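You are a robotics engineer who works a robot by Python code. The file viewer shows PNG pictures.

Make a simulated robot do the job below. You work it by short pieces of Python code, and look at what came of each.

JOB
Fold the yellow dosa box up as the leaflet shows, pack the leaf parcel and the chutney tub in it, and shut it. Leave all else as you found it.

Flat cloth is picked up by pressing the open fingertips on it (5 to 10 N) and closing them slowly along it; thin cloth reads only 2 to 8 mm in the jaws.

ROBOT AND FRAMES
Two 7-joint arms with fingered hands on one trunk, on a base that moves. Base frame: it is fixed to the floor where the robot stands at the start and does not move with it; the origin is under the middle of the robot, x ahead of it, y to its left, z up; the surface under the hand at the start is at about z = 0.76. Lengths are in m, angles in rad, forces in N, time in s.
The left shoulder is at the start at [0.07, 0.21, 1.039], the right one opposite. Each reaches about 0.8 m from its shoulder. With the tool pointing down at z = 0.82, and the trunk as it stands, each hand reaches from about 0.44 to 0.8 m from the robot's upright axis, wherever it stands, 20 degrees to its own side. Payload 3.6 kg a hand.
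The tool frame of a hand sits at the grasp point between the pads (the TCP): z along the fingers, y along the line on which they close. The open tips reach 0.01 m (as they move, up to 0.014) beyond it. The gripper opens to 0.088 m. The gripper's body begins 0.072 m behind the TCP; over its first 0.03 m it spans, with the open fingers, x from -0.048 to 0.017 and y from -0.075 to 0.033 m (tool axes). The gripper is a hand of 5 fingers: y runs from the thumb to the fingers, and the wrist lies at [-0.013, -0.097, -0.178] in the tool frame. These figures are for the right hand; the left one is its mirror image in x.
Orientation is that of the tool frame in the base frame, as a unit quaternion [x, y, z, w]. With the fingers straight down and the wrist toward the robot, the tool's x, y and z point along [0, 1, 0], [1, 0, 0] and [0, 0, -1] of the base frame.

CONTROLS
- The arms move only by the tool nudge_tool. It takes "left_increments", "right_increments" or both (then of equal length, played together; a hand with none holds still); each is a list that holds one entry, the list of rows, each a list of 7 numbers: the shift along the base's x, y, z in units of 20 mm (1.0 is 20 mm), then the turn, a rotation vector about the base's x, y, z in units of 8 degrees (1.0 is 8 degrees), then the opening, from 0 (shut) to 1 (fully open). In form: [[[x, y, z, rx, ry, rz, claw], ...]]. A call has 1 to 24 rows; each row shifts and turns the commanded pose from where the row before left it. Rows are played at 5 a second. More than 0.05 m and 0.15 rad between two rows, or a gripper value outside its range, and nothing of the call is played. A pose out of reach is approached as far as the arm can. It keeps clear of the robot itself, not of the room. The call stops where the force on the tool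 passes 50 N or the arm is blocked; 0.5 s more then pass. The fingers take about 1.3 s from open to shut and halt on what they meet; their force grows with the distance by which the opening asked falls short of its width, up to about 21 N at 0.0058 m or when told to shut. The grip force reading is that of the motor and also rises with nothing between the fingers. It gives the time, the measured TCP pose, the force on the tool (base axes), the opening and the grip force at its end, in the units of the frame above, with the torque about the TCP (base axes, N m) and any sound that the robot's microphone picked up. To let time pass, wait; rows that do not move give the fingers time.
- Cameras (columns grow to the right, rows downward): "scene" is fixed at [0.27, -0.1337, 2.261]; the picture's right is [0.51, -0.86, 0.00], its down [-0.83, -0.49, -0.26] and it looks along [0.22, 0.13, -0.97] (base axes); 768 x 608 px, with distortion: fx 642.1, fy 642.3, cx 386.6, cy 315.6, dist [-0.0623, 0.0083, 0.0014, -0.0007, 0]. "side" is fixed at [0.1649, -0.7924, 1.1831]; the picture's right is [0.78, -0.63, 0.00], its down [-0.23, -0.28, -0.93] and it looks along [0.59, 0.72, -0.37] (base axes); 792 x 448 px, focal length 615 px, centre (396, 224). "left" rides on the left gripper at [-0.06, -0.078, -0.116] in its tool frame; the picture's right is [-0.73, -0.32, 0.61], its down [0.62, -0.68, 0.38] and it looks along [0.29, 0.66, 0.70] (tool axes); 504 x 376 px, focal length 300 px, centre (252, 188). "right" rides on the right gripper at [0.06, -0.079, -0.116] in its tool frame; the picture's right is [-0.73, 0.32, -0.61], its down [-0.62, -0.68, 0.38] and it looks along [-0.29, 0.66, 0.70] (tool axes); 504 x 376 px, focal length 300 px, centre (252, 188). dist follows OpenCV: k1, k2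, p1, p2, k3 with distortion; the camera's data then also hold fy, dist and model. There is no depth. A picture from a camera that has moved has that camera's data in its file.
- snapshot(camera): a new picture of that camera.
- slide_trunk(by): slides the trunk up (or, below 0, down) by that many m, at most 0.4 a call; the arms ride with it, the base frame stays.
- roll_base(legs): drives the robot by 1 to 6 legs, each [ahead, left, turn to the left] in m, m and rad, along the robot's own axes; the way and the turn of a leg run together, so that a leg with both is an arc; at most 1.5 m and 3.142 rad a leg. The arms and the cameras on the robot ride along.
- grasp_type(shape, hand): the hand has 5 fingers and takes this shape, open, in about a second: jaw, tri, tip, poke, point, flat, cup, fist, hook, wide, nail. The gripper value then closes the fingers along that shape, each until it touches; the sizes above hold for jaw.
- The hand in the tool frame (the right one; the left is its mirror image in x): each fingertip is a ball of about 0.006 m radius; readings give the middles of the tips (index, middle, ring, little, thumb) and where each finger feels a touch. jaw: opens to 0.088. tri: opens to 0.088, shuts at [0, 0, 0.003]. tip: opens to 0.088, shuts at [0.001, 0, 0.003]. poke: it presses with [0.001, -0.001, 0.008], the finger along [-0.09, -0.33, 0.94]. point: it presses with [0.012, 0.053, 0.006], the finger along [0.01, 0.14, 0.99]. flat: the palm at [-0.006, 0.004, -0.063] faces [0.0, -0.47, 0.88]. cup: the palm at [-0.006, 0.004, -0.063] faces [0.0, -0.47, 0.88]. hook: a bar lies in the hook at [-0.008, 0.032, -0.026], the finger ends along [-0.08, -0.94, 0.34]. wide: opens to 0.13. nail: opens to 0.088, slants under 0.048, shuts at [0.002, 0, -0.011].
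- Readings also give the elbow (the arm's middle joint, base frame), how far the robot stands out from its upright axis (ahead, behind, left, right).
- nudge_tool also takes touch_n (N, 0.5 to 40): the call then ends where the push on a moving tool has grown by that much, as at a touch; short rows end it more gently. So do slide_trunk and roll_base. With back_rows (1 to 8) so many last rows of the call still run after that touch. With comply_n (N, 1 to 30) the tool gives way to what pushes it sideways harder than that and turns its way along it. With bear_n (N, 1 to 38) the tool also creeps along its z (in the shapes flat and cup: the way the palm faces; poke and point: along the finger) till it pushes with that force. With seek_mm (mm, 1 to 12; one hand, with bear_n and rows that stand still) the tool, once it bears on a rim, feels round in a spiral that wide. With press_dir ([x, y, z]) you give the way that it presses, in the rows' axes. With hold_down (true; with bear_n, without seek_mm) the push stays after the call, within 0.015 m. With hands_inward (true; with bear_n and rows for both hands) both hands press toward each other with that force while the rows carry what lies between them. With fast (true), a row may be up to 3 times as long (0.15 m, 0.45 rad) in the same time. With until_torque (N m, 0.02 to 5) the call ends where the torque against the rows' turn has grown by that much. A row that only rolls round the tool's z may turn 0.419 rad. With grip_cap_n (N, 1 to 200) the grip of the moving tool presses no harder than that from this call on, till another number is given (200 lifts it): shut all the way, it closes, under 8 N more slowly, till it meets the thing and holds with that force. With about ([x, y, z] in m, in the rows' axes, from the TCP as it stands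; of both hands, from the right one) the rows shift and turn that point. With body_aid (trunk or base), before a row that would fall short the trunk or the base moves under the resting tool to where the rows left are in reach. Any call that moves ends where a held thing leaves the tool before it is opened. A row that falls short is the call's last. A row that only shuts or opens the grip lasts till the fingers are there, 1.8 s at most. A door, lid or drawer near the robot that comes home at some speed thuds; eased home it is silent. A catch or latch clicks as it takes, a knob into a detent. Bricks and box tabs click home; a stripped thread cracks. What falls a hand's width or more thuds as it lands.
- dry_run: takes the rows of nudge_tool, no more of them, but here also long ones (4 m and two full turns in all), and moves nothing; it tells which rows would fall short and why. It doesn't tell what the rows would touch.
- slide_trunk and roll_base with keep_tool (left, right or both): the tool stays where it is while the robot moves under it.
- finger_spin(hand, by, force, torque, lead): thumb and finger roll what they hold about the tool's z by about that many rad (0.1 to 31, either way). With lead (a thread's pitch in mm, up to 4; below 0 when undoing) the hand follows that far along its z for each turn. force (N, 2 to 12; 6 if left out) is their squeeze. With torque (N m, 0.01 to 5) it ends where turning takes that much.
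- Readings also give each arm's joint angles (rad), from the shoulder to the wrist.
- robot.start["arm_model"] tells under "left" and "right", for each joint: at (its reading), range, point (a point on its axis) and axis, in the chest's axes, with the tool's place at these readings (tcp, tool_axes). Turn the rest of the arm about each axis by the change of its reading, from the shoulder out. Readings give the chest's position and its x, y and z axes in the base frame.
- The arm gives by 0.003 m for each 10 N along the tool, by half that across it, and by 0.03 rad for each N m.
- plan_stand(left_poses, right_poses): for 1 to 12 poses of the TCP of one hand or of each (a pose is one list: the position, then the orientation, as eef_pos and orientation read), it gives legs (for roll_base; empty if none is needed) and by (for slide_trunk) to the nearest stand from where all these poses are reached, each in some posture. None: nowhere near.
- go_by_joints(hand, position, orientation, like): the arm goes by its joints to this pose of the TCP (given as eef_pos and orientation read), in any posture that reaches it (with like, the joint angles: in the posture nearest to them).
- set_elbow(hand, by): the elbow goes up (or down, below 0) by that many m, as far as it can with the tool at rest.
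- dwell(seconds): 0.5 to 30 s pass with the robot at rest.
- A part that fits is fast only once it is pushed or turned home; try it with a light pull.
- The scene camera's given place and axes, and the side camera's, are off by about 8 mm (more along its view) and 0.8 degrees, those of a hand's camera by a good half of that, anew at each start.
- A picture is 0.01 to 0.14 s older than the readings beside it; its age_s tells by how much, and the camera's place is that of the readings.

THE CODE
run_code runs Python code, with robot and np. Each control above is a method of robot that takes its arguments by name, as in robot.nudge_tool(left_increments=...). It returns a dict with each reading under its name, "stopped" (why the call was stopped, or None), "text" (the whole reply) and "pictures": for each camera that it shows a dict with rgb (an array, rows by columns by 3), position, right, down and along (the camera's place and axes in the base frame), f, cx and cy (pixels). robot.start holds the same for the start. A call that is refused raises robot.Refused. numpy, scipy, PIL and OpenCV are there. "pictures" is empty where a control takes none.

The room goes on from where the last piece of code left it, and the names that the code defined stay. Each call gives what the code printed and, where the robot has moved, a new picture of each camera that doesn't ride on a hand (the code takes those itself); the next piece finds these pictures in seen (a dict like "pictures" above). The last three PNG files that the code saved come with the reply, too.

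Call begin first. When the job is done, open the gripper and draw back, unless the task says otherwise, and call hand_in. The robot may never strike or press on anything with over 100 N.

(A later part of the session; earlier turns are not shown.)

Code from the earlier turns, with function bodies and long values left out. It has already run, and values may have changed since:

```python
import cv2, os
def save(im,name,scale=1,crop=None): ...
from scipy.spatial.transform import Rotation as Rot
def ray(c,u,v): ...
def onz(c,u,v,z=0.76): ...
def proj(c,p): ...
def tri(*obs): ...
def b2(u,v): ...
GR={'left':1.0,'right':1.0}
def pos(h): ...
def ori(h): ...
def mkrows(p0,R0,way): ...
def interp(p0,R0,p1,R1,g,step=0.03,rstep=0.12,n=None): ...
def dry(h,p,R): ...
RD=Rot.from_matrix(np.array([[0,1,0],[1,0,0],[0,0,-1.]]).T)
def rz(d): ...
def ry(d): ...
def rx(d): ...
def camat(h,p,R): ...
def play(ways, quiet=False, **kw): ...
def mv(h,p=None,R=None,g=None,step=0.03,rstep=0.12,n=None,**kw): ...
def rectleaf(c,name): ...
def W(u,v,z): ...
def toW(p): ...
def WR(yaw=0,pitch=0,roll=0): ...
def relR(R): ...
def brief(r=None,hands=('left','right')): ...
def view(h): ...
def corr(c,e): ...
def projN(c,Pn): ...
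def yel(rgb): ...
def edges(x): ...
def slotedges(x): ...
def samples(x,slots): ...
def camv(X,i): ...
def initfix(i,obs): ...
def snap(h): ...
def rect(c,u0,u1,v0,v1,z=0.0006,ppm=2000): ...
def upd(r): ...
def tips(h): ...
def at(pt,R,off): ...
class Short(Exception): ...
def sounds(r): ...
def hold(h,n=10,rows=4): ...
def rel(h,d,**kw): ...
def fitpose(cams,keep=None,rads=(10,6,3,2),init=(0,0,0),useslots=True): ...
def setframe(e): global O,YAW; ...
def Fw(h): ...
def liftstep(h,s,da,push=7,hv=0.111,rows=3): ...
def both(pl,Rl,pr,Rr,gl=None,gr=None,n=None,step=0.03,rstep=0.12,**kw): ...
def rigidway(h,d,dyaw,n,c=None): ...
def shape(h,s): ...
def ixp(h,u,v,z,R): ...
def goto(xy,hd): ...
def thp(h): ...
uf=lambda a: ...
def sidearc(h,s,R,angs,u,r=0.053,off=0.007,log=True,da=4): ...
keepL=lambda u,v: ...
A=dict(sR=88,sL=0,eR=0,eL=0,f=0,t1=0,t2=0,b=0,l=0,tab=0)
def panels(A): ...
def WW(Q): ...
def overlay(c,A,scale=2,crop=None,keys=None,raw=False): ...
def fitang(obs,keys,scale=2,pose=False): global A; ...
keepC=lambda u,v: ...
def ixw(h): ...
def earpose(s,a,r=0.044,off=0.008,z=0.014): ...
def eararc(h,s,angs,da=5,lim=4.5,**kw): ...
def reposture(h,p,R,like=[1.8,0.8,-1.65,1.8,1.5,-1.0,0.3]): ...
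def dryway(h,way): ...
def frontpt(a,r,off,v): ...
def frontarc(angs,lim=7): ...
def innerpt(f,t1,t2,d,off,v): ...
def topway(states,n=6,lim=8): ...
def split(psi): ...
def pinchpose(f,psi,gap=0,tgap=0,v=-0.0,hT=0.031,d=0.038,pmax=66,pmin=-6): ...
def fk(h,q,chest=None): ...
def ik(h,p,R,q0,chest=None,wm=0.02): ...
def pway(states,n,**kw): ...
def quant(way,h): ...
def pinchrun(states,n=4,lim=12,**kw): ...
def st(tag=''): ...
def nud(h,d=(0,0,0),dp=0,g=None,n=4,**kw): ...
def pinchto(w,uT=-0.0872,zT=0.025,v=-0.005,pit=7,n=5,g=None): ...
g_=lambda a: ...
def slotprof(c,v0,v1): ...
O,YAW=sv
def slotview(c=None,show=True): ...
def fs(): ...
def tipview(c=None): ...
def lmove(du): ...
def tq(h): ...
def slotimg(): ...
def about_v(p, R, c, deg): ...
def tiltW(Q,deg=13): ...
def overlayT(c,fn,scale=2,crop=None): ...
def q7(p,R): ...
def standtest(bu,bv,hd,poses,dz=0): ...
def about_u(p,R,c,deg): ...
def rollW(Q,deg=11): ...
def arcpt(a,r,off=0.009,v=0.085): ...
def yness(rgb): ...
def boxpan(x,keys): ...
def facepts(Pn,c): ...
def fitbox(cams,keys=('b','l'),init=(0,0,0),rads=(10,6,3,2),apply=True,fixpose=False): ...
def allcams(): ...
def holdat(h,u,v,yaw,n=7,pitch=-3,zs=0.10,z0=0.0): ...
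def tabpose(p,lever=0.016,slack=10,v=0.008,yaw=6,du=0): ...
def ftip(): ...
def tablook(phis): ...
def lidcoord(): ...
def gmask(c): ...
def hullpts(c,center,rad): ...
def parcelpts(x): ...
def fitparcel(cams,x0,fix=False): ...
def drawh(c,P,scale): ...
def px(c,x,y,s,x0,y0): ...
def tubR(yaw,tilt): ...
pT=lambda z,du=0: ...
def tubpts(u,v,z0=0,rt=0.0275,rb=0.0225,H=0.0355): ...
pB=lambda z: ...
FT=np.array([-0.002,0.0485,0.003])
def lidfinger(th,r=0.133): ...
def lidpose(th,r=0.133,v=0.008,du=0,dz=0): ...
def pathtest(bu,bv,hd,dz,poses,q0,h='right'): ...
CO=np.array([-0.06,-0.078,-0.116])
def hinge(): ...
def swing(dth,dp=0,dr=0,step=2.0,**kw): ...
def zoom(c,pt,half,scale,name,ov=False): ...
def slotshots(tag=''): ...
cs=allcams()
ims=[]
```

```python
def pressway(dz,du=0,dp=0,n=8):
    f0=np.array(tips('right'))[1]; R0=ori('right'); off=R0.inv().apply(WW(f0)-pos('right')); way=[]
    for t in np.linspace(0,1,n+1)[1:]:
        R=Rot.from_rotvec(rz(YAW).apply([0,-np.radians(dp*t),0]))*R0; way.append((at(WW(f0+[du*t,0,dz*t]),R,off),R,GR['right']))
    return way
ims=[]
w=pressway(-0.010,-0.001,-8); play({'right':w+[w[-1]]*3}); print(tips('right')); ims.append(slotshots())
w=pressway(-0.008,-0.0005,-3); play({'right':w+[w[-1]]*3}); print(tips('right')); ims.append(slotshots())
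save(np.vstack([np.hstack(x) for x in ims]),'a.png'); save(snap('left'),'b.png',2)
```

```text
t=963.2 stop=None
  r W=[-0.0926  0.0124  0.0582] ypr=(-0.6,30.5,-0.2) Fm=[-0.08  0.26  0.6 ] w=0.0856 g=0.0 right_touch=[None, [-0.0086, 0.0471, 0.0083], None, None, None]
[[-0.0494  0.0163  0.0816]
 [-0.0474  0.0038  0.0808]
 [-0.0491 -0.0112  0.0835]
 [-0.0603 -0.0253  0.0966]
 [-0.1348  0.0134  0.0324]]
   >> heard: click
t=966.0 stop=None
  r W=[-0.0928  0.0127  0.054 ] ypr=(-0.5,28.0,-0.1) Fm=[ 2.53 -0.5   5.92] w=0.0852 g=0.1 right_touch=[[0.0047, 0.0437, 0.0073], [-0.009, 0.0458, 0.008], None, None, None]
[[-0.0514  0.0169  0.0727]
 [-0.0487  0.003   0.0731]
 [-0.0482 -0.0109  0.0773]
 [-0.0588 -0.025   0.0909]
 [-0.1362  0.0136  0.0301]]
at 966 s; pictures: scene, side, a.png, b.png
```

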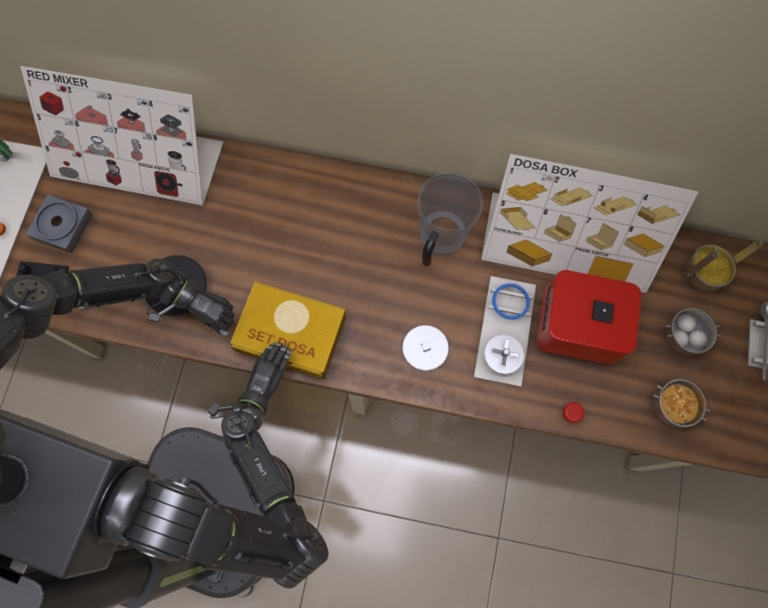

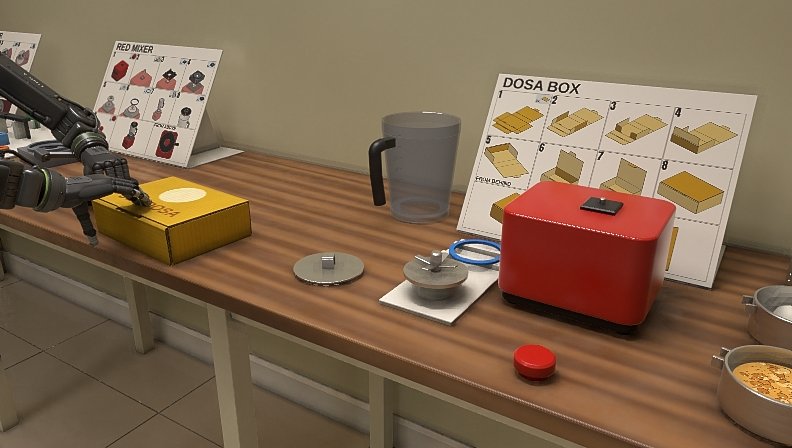

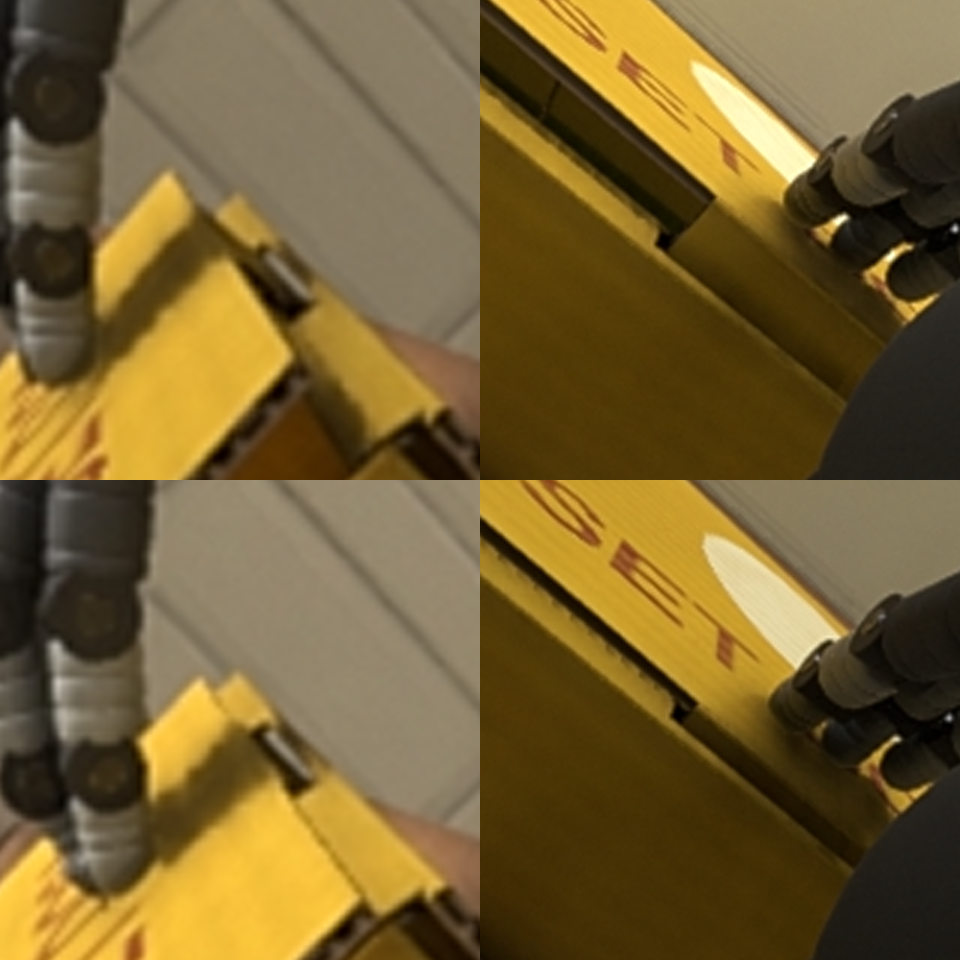

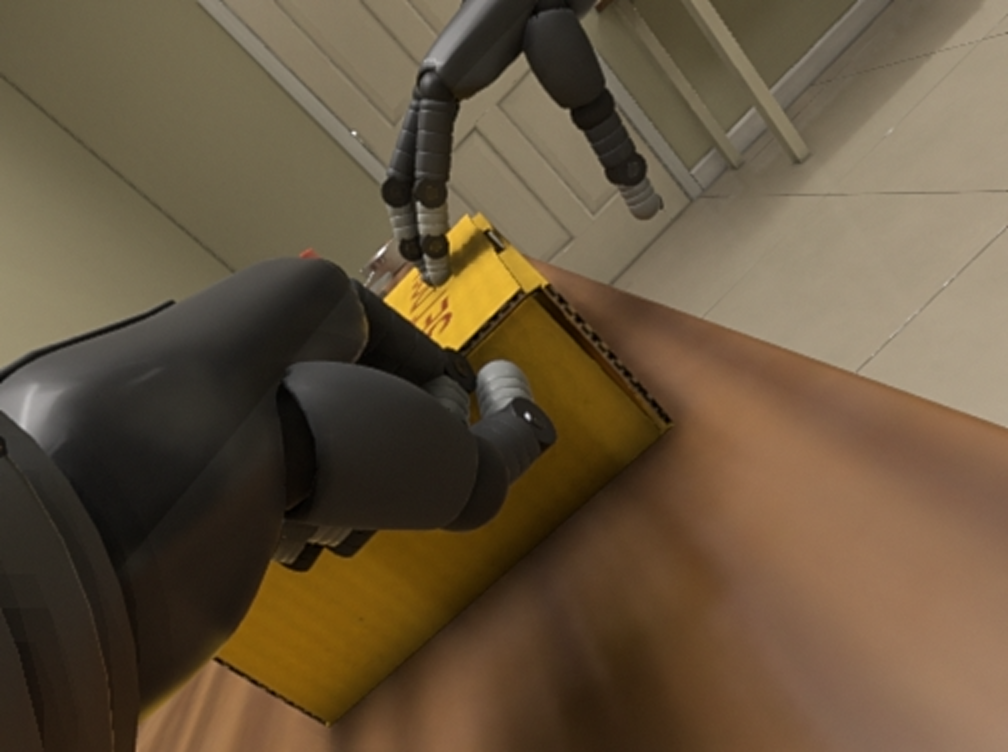

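```python
ims=[]
nud('right',(0,0,0.008),n=6); brief(hands=('right',)); 
nud('right',(0,0,0.025),n=6); brief(hands=('right',)); ims.append(slotshots())
r=upd(robot.dwell(seconds=15)); sounds(r); ims.append(slotshots())
save(np.vstack([np.hstack(x) for x in ims]),'a.png'); save(snap('left'),'b.png',2); save(snap('right'),'c.png',2)
```

```text
t=968.4 stop=None
  r W=[-0.0945  0.0119  0.0606] ypr=(-0.6,27.6,-0.1) Fm=[-0.26 -0.03  0.74] w=0.0860 g=0.0
t=970.3 stop=None
  r W=[-0.0945  0.013   0.085 ] ypr=(-0.4,27.6,-0.1) Fm=[-0.03 -0.1   0.39] w=0.0856 g=0.1
at 985 s; pictures: scene, side, a.png, b.png, c.png
```

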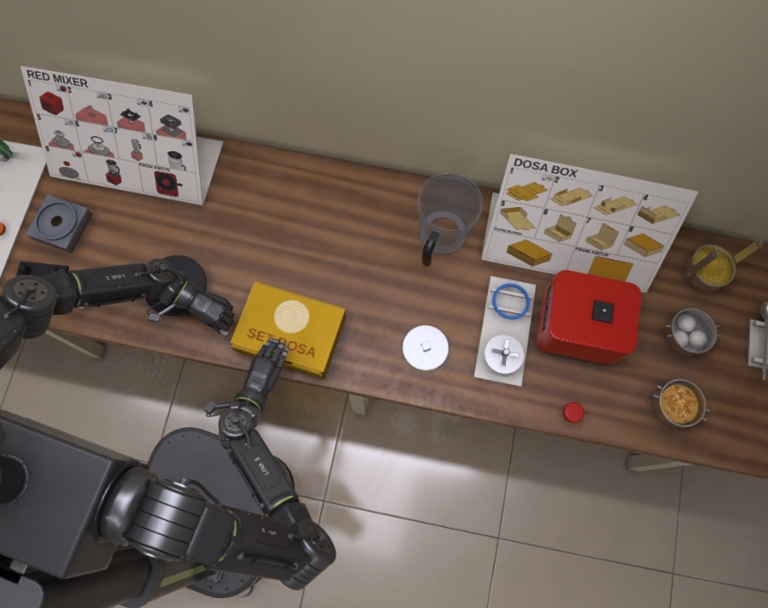

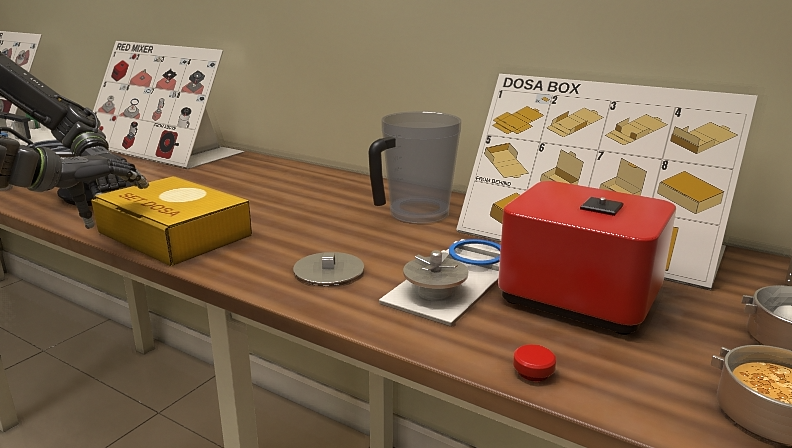

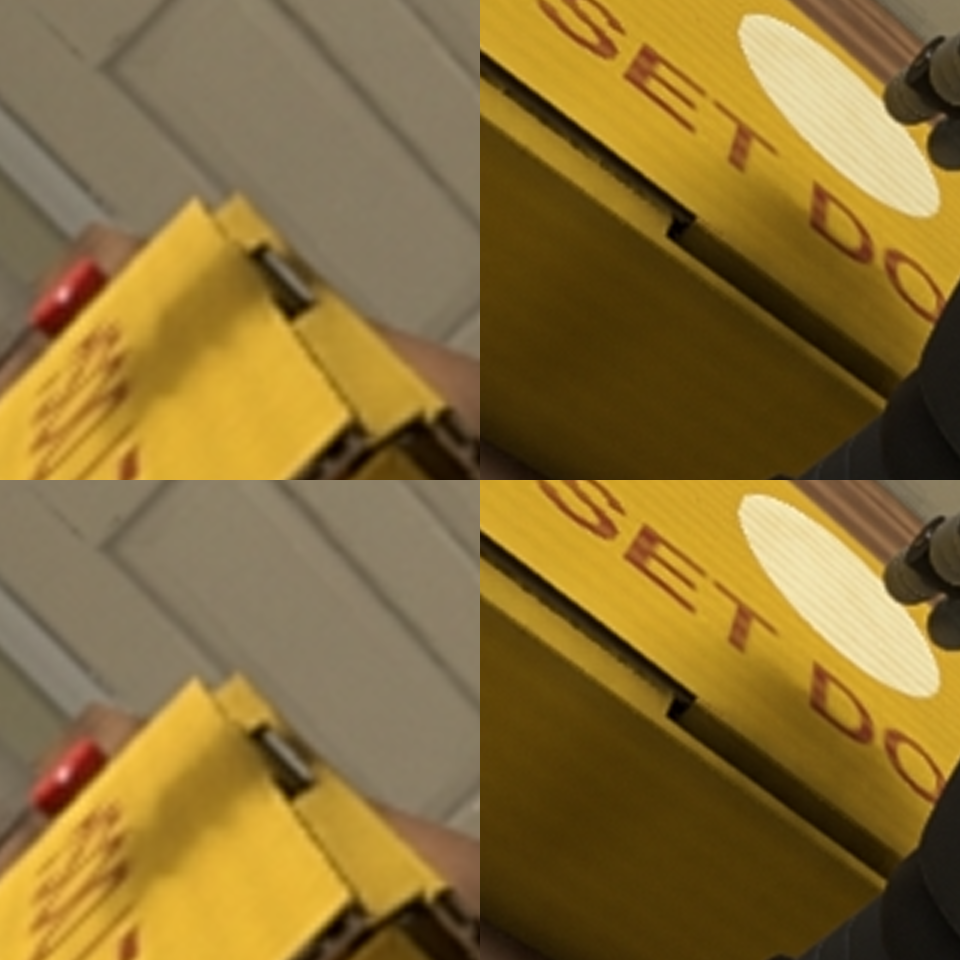

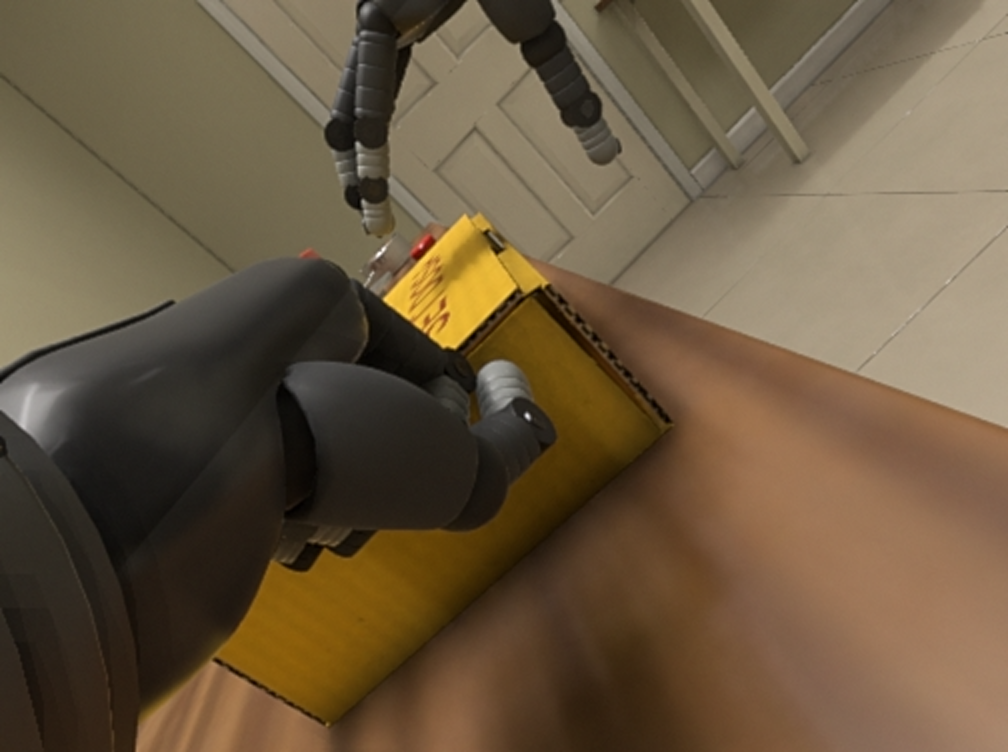

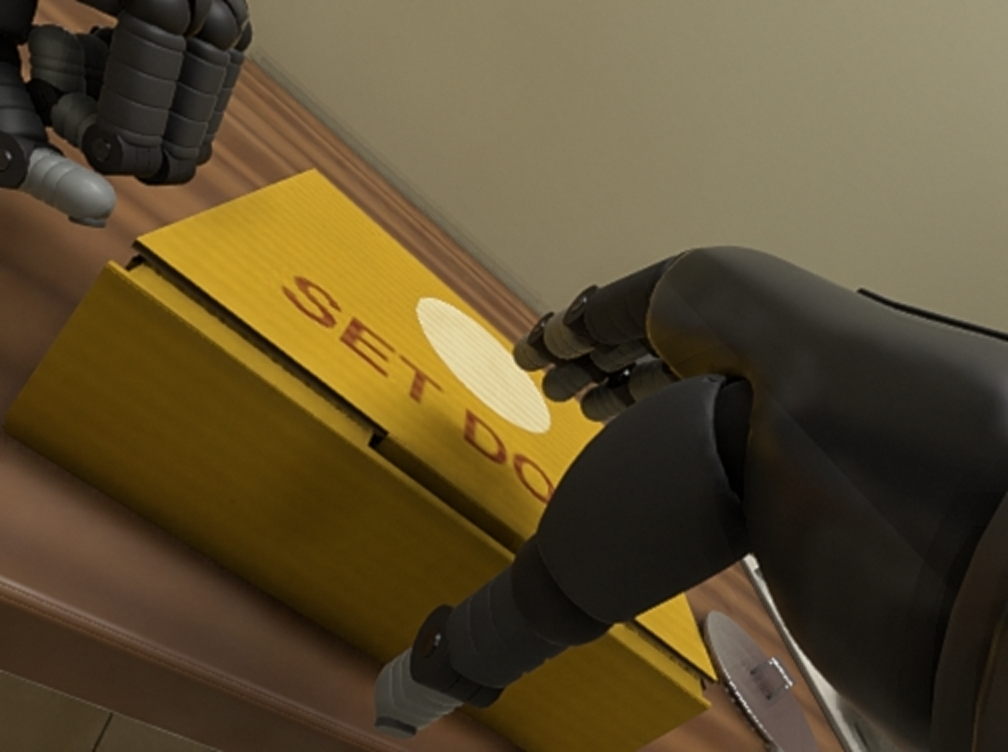

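```python
rel('left',(0,0.05,0.03),step=0.015,quiet=True); rel('left',(0,0.06,0.12),step=0.02,quiet=True)
A.update(b=87,l=93,tab=88)
mv('right',W(-0.115,0.0,0.11),WR(6,40),step=0.015,quiet=True)
mv('right',g=0.0,n=6,quiet=True)
cs=allcams(); x=fitbox(cs,('b','l'),rads=(6,3,2))
print(toW(np.array([0.641,0.315,0.76])))
RPu=rz(YAW)*ry(-42)*rz(0)*RD
dryway('right',[(W(-0.11,0.0,0.04),RPu,0),(W(0.05,0.03,0.04),rz(12)*RPu,0)])
r=mv('right',W(-0.108,0.0,0.04),RPu,step=0.006,touch_n=5); print(tips('right'))
save(overlay(snap('right'),A,keys=('f','l')),'a.png')
```

```text
fitbox [ 0.2  2.  -0.3] {'b': np.float64(87.1), 'l': np.float64(92.0)} [163, 89, 156, 179] 0.53
frame [0.5086 0.2408 0.76  ] 12.19135672609971
[0.1451 0.0446 0.    ]
  dry: every row is in reach
t=997.9 stop=None
  r W=[-0.1098  0.0016  0.0421] ypr=(0.1,41.9,-0.3) F=[-0.03  0.31  0.3 ] w=0.0003 g=21.3
[[-0.1105  0.0054  0.0394]
 [-0.1036 -0.0078  0.0443]
 [-0.1078 -0.0218  0.0437]
 [-0.1133 -0.0348  0.0525]
 [-0.1073 -0.0014  0.0446]]
at 998 s; pictures: scene, side, a.png
```

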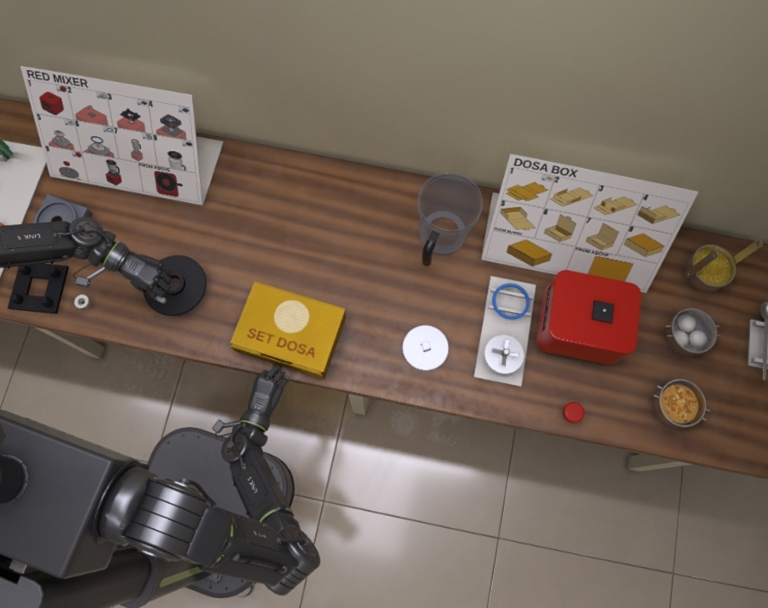

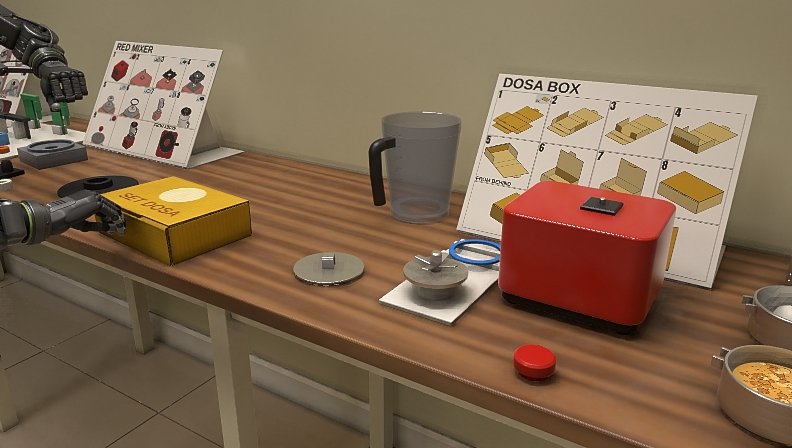

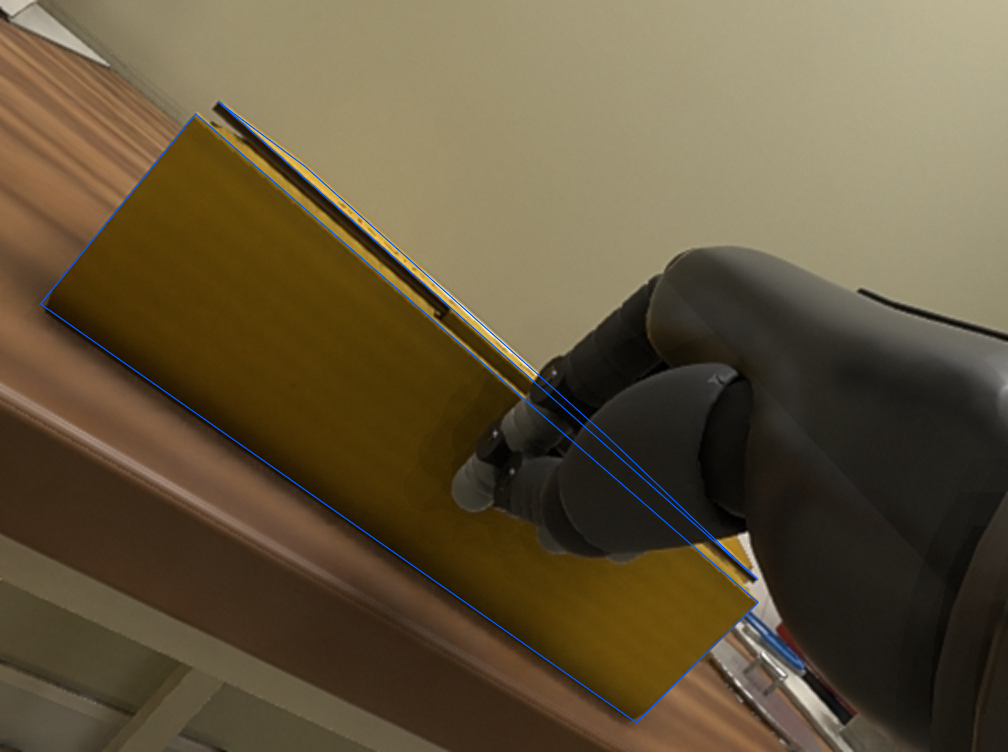

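```python
for i in range(4):
    f=np.array(tips('right'))[1]; gap=-0.089-f[0]
    yawerr=23-YAW; vt=np.clip(0.004-0.0018*yawerr,-0.015,0.02)
    Rn=rz(YAW)*ry(-42)*RD; off=ori('right').inv().apply(WW(f)-pos('right'))
    if i: mv('right',at(W(f[0]-0.004,vt,0.042),Rn,off),Rn,step=0.004,quiet=True)
    r=mv('right',at(W(-0.089+0.033,vt+0.003,0.042),Rn,off),Rn,step=0.004,quiet=True)
    print(Fw('right'),r['stopped'])
    cs=[snap(h) for h in('right','side','scene')]; x=fitbox(cs,('b','l'),init=(31,2,2),rads=(10,6,3,2)); print(toW(np.array([0.641,0.315,0.76])))
    if abs(Fw('right')[0])>5 or abs(x[2])>9: break
```

```text
[-1.2097 -0.864  -0.2   ] None
fitbox [34.7 -0.1  3.6] {'b': np.float64(83.3), 'l': np.float64(94.3)} [40, 153, 143] 0.45
frame [0.5426 0.248  0.76  ] 15.809939204854109
[0.1129 0.0377 0.    ]
[-1.3308 -0.6625 -0.3   ] None
fitbox [33.8  2.   1.6] {'b': np.float64(83.7), 'l': np.float64(94.2)} [61, 156, 142] 0.44
frame [0.5746 0.2591 0.76  ] 17.456981277071627
[0.0801 0.0334 0.    ]
[-0.447   0.2454  0.2   ] None
fitbox [33.5  2.4  1.2] {'b': np.float64(83.9), 'l': np.float64(93.4)} [65, 158, 154] 0.49
frame [0.6059 0.2714 0.76  ] 18.66066961491226
[0.0472 0.0301 0.    ]
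[-1.3596  0.037  -0.1   ] None
fitbox [37.7  1.8  0.8] {'b': np.float64(85.9), 'l': np.float64(91.7)} [64, 146, 177] 0.37
frame [0.641  0.2852 0.76  ] 19.452674599860906
[0.01   0.0281 0.    ]
at 1011 s; pictures: scene, side
```

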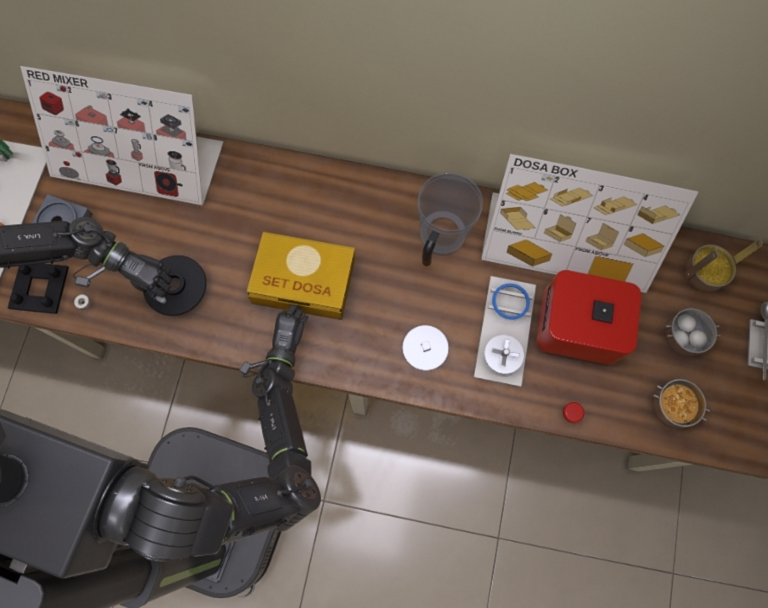

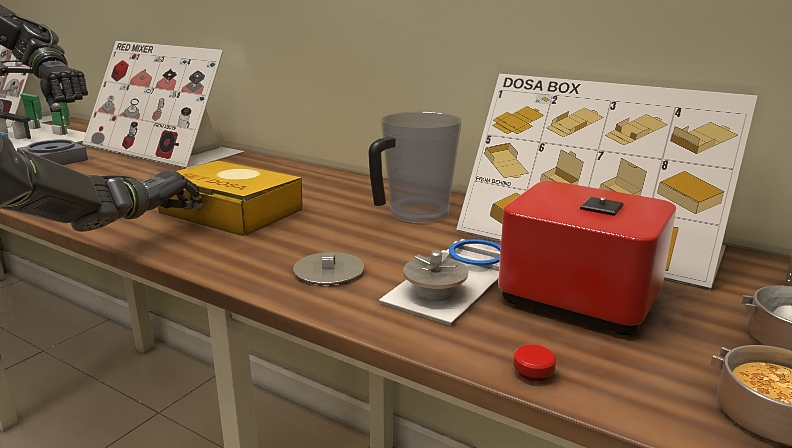

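```python
rel('right',(-0.05,0,0.02),step=0.012,quiet=True)
mv('right',W(-0.17,-0.12,0.2),WR(0,25),g=1,quiet=True)
RC=WR(-75,15); pc=at(W(-0.03,0.33,0.19),RC,CO)
dryway('left',[(pc,RC,1)]); mv('left',pc,RC,step=0.02,quiet=True)
cs=allcams(); A.update(b=87,l=92); x=fitbox(cs,('b','l'),rads=(6,3,2))
save(cs[0],'a.png',2); save(cs[2],'b.png',5,(140,140,320,250))
s0=robot.start['pictures']['scene']['rgb']; s1=cs[3]['rgb']
save(np.hstack([s0,cv2.addWeighted(s0,.5,s1,.5,0)]),'c.png')
```

```text
dry: left hand would fall short: row 1 (row 1: the arm is stretched; short by 0.027 m and 0.07 rad; the last pose is in reach with the trunk moved by -0.05 m; with body_aid the robot looks for a place from which the rows are in reach)
   >> left hand out of reach, approached as far as the arm can: row 11 (row 11: the arm is stretched; short by 0.007 m and 0.017 rad)
t=1016.9 stop=None
  l W=[0.0337 0.2451 0.1043] ypr=(-78.2,16.5,-0.3) F=[-0.26 -0.44  0.4 ] w=0.0000 g=0.1
  r W=[-0.1709 -0.1224  0.2019] ypr=(0.1,25.0,-0.0) F=[-0.34  0.23  1.  ] w=0.0882 g=0.1
Traceback (most recent call last):
  File "code160", line 4, in <module>
    dryway('left',[(pc,RC,1)]); mv('left',pc,RC,step=0.02,quiet=True)
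                                ~~^^^^^^^^^^^^^^^^^^^^^^^^^^^^^^^^^^^
  File "code4", line 21, in mv
    return play({h:interp(pos(h),ori(h),p,R,g,step,rstep,n)},**kw)
  File "code4", line 15, in play
    r=upd(robot.nudge_tool(**a,**kw)); sounds(r)
                                       ~~~~~~^^^
  File "code15", line 6, in sounds
    if 'out of reach' in r['text']: brief(r); raise Short()
                                              ^^^^^^^^^^^^^
Short
at 1017 s; pictures: scene, side
```

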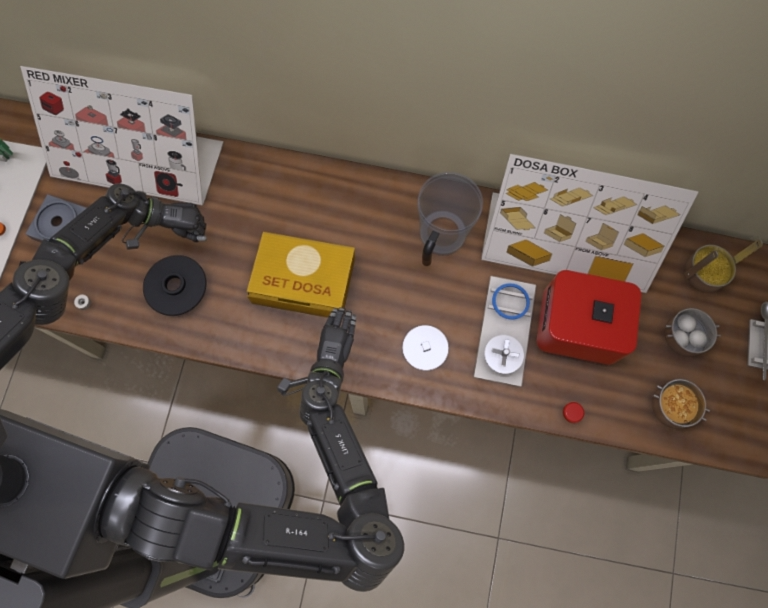

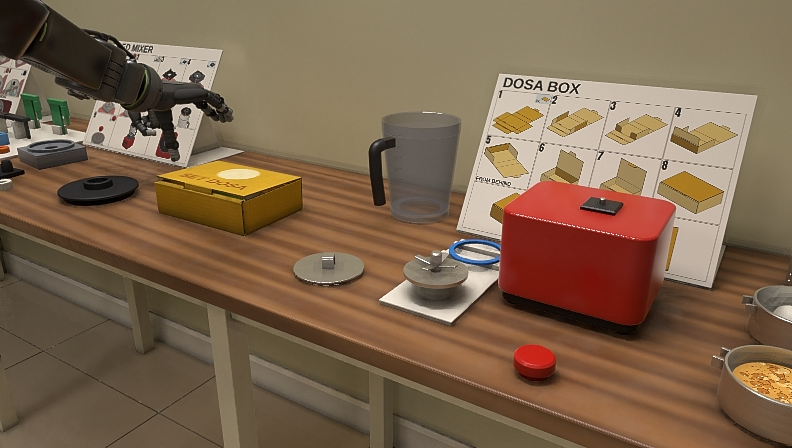

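```python
cl=snap('left')
rel('left',(-0.12,0,0.03),step=0.02,quiet=True)
mv('left',W(-0.16,0.25,0.22),WR(-35,5),quiet=True)
shape('left','jaw')
cs=allcams(); A.update(b=87,l=92); x=fitbox([cl]+cs,('b','l'),rads=(6,3,2))
save(cl,'a.png',2); save(cs[2],'b.png',5,(140,140,320,250))
s0=robot.start['pictures']['scene']['rgb']; s1=cs[3]['rgb']
save(np.hstack([s0,cv2.addWeighted(s0,.5,s1,.5,0)]),'c.png')
```

```text
left jaw [[-0.0049, 0.0446, 0.0043], [0.0087, 0.0433, 0.0039], [0.0236, 0.0456, 0.0009], [0.0361, 0.0383, -0.0121], [-0.0025, -0.0484, 0.0023]]
fitbox [ 0.1  1.4 -0. ] {'b': np.float64(85.9), 'l': np.float64(90.8)} [126, 159, 93, 143, 176] 0.44
frame [0.6406 0.2865 0.76  ] 19.43133045909999
at 1022 s; pictures: scene, side, a.png, b.png, c.png
```

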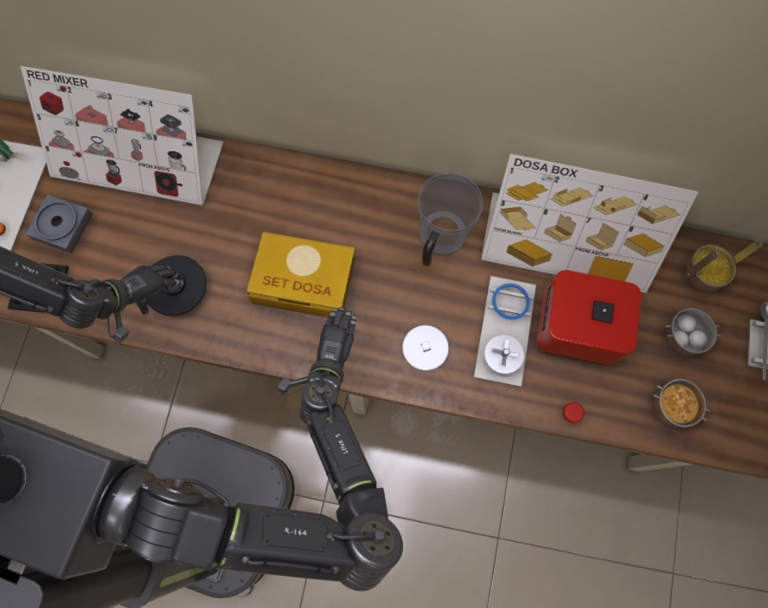

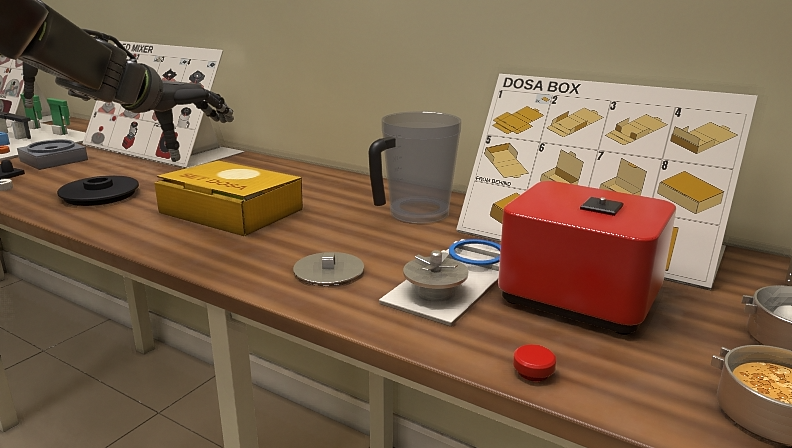

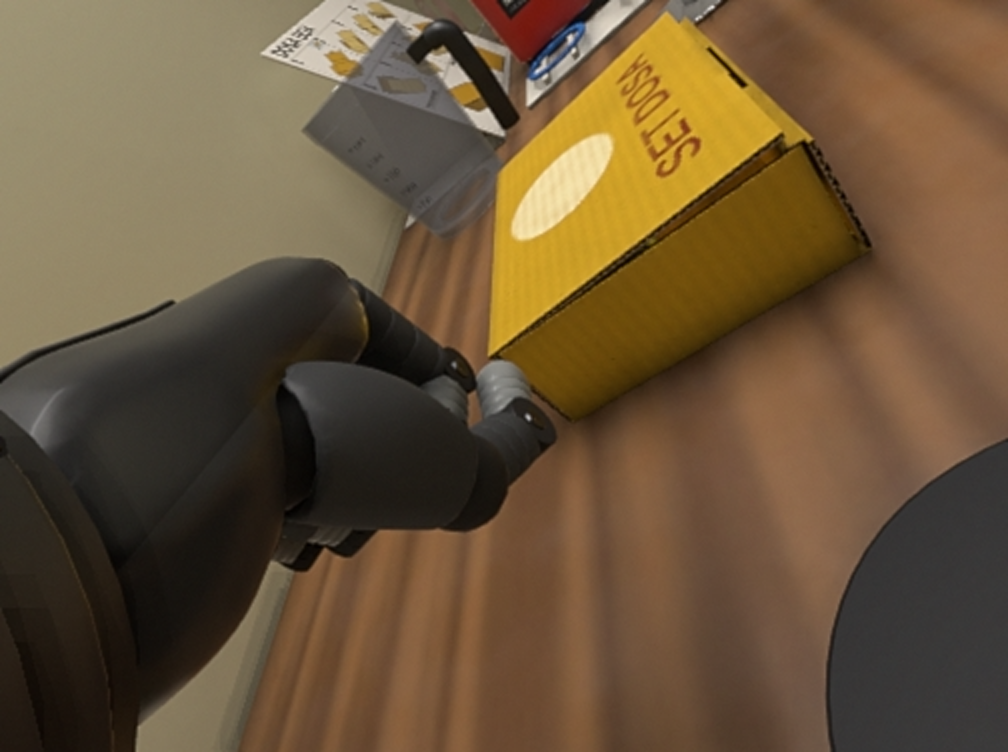

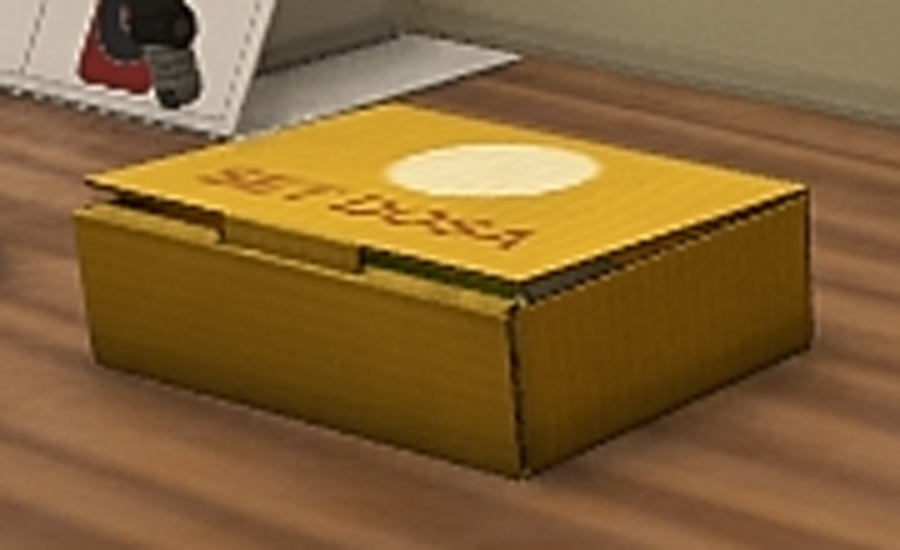

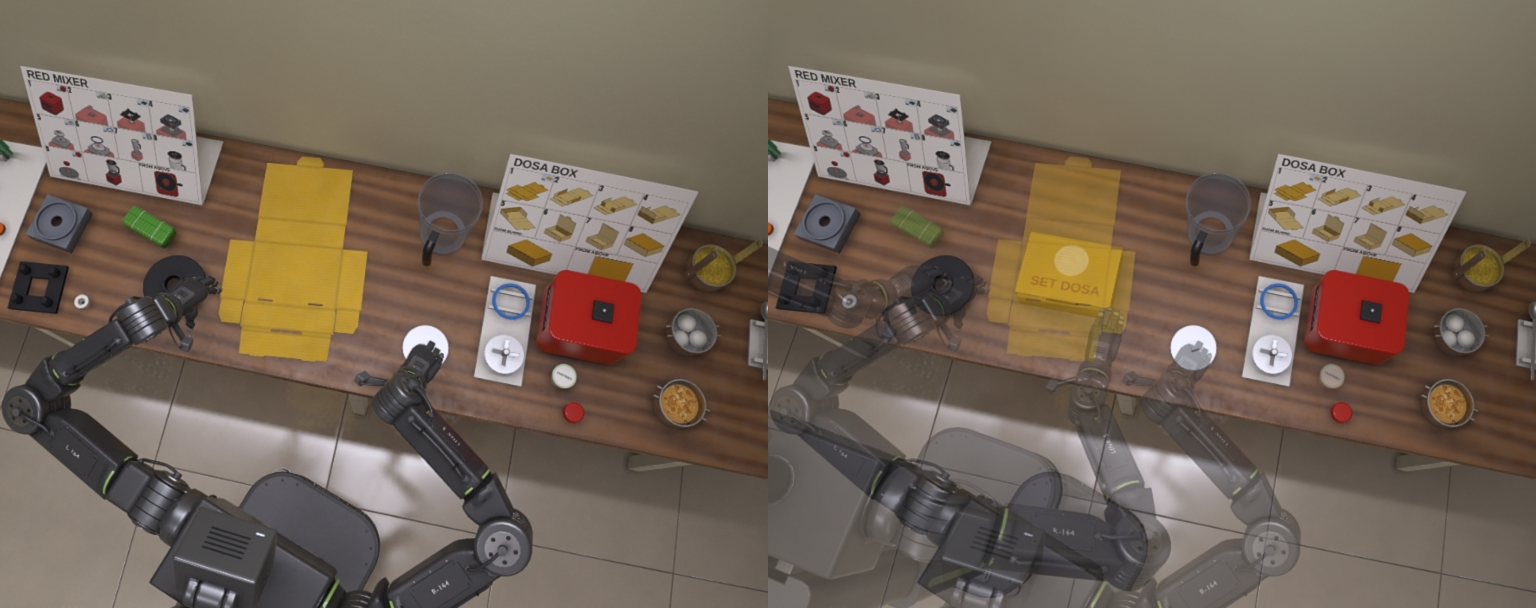

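```python
RP_=WR(0,28)
mv('right',at(W(-0.06,0.008,0.13),RP_,FT),RP_,step=0.02,quiet=True)
mv('right',at(W(-0.058,0.008,0.095),RP_,FT),RP_,step=0.008,touch_n=5); print(tips('right'))
def gapimg(): return zoom(snap('right'),(-0.077,0.045,0.068),50,6,None)
i0=gapimg(); r=upd(robot.dwell(seconds=30)); sounds(r); i1=gapimg()
save(np.hstack([i0,i1]),'a.png')
```

```text
t=1028.5 stop=None
  r W=[-0.1001  0.0104  0.075 ] ypr=(-0.2,27.8,0.2) F=[-0.28 -1.39  0.1 ] w=0.0882 g=0.1
[[-0.0546  0.0155  0.0958]
 [-0.0549  0.0014  0.0956]
 [-0.0548 -0.0119  0.0991]
 [-0.0666 -0.0248  0.1088]
 [-0.144   0.0102  0.0502]]
at 1059 s; pictures: scene, side, a.png
```

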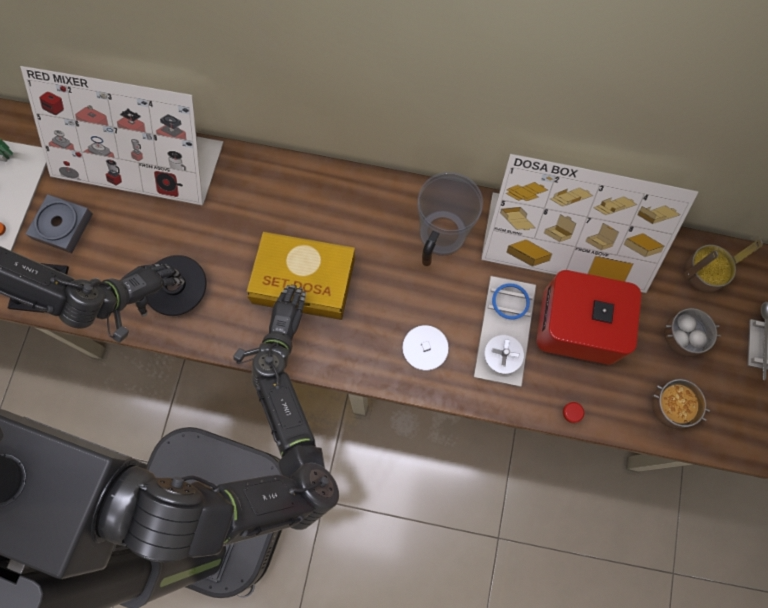

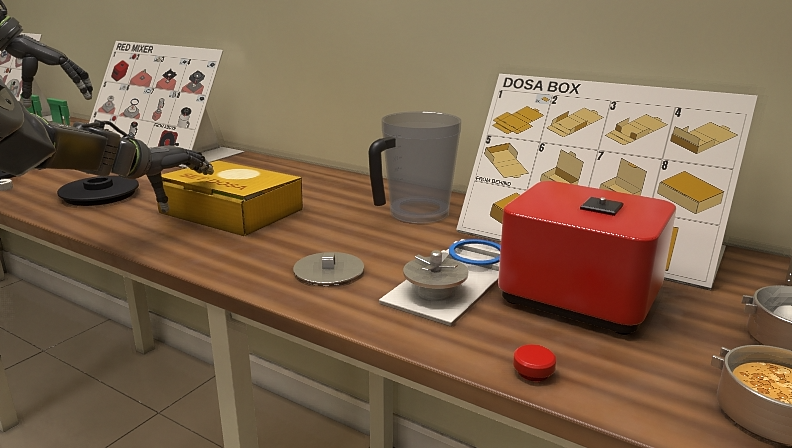

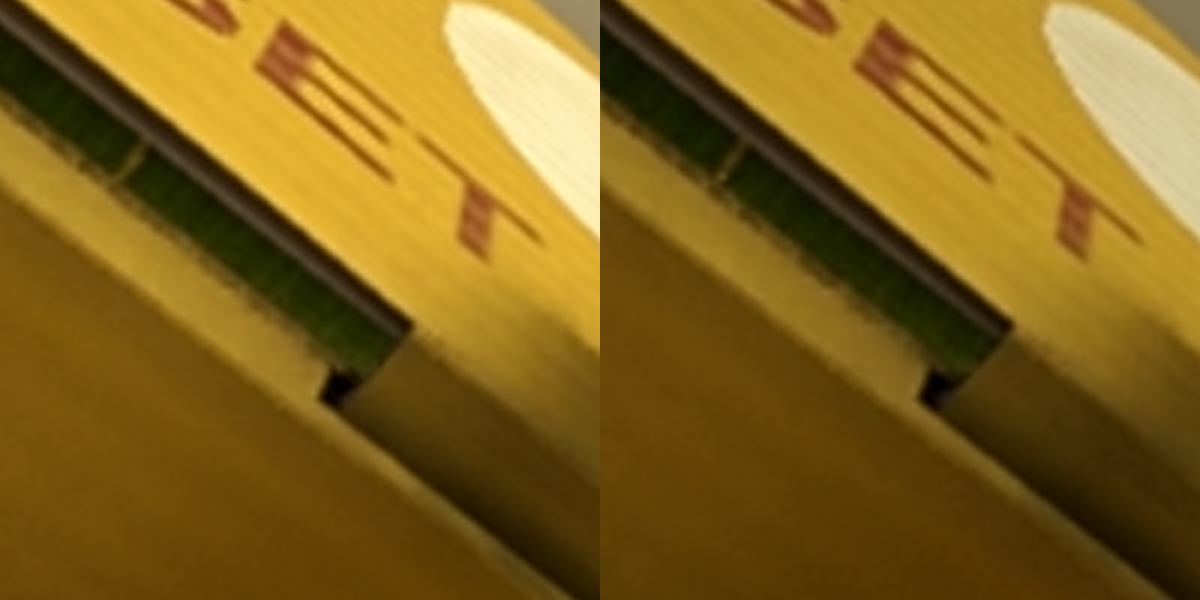

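```python
rel('right',(0,0,-0.012),step=0.003,quiet=True)
r=mv('right',pos('right')+rz(YAW).apply([-0.002,0,-0.014]),step=0.001,touch_n=9); print(tips('right'))
r=mv('right',n=8,bear_n=8,press_dir=[0,0,-1],hold_down=True); print(tips('right'))
r=upd(robot.dwell(seconds=10)); sounds(r); brief(hands=('right',)); i0=gapimg()
nud('right',(0,0,0.006),n=10); nud('right',(0,0,0.018),n=6); i1=gapimg()
r=upd(robot.dwell(seconds=30)); sounds(r); i2=gapimg()
save(np.hstack([i0,i1,i2]),'a.png'); save(snap('side'),'b.png',5,(140,140,320,250))
```

```text
>> heard: click
t=1065.5 stop=None
  r W=[-0.1027  0.0116  0.0501] ypr=(0.1,28.5,0.2) F=[-0.74 -0.59  4.1 ] w=0.0859 g=0.0 right_touch=[[0.0044, 0.0491, 0.0065], [-0.0106, 0.0491, 0.0066], None, None, None]
[[-0.0567  0.0171  0.0726]
 [-0.0554  0.0022  0.072 ]
 [-0.0576 -0.0105  0.0748]
 [-0.0686 -0.0243  0.0851]
 [-0.1463  0.0111  0.0248]]
t=1067.7 stop=None
  r W=[-0.1004  0.0118  0.0512] ypr=(-0.1,28.8,0.2) Fm=[ 0.81 -0.73  8.24] w=0.0848 g=0.0 right_touch=[[0.0049, 0.0447, 0.0068], [-0.009, 0.0489, 0.0084], None, None, None]
[[-0.0575  0.0169  0.0711]
 [-0.056   0.0019  0.0719]
 [-0.0555 -0.0105  0.0761]
 [-0.0674 -0.0242  0.0875]
 [-0.1438  0.0116  0.0257]]
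t=1077.7 stop=None
  r W=[-0.1009  0.0118  0.0522] ypr=(-0.1,28.8,0.2) Fm=[ 2.41 -0.52  8.22] w=0.0854 g=0.0 right_touch=[[0.0053, 0.0451, 0.0061], [-0.0084, 0.0479, 0.0063], None, None, None]
at 1114 s; pictures: scene, side, a.png, b.png
```

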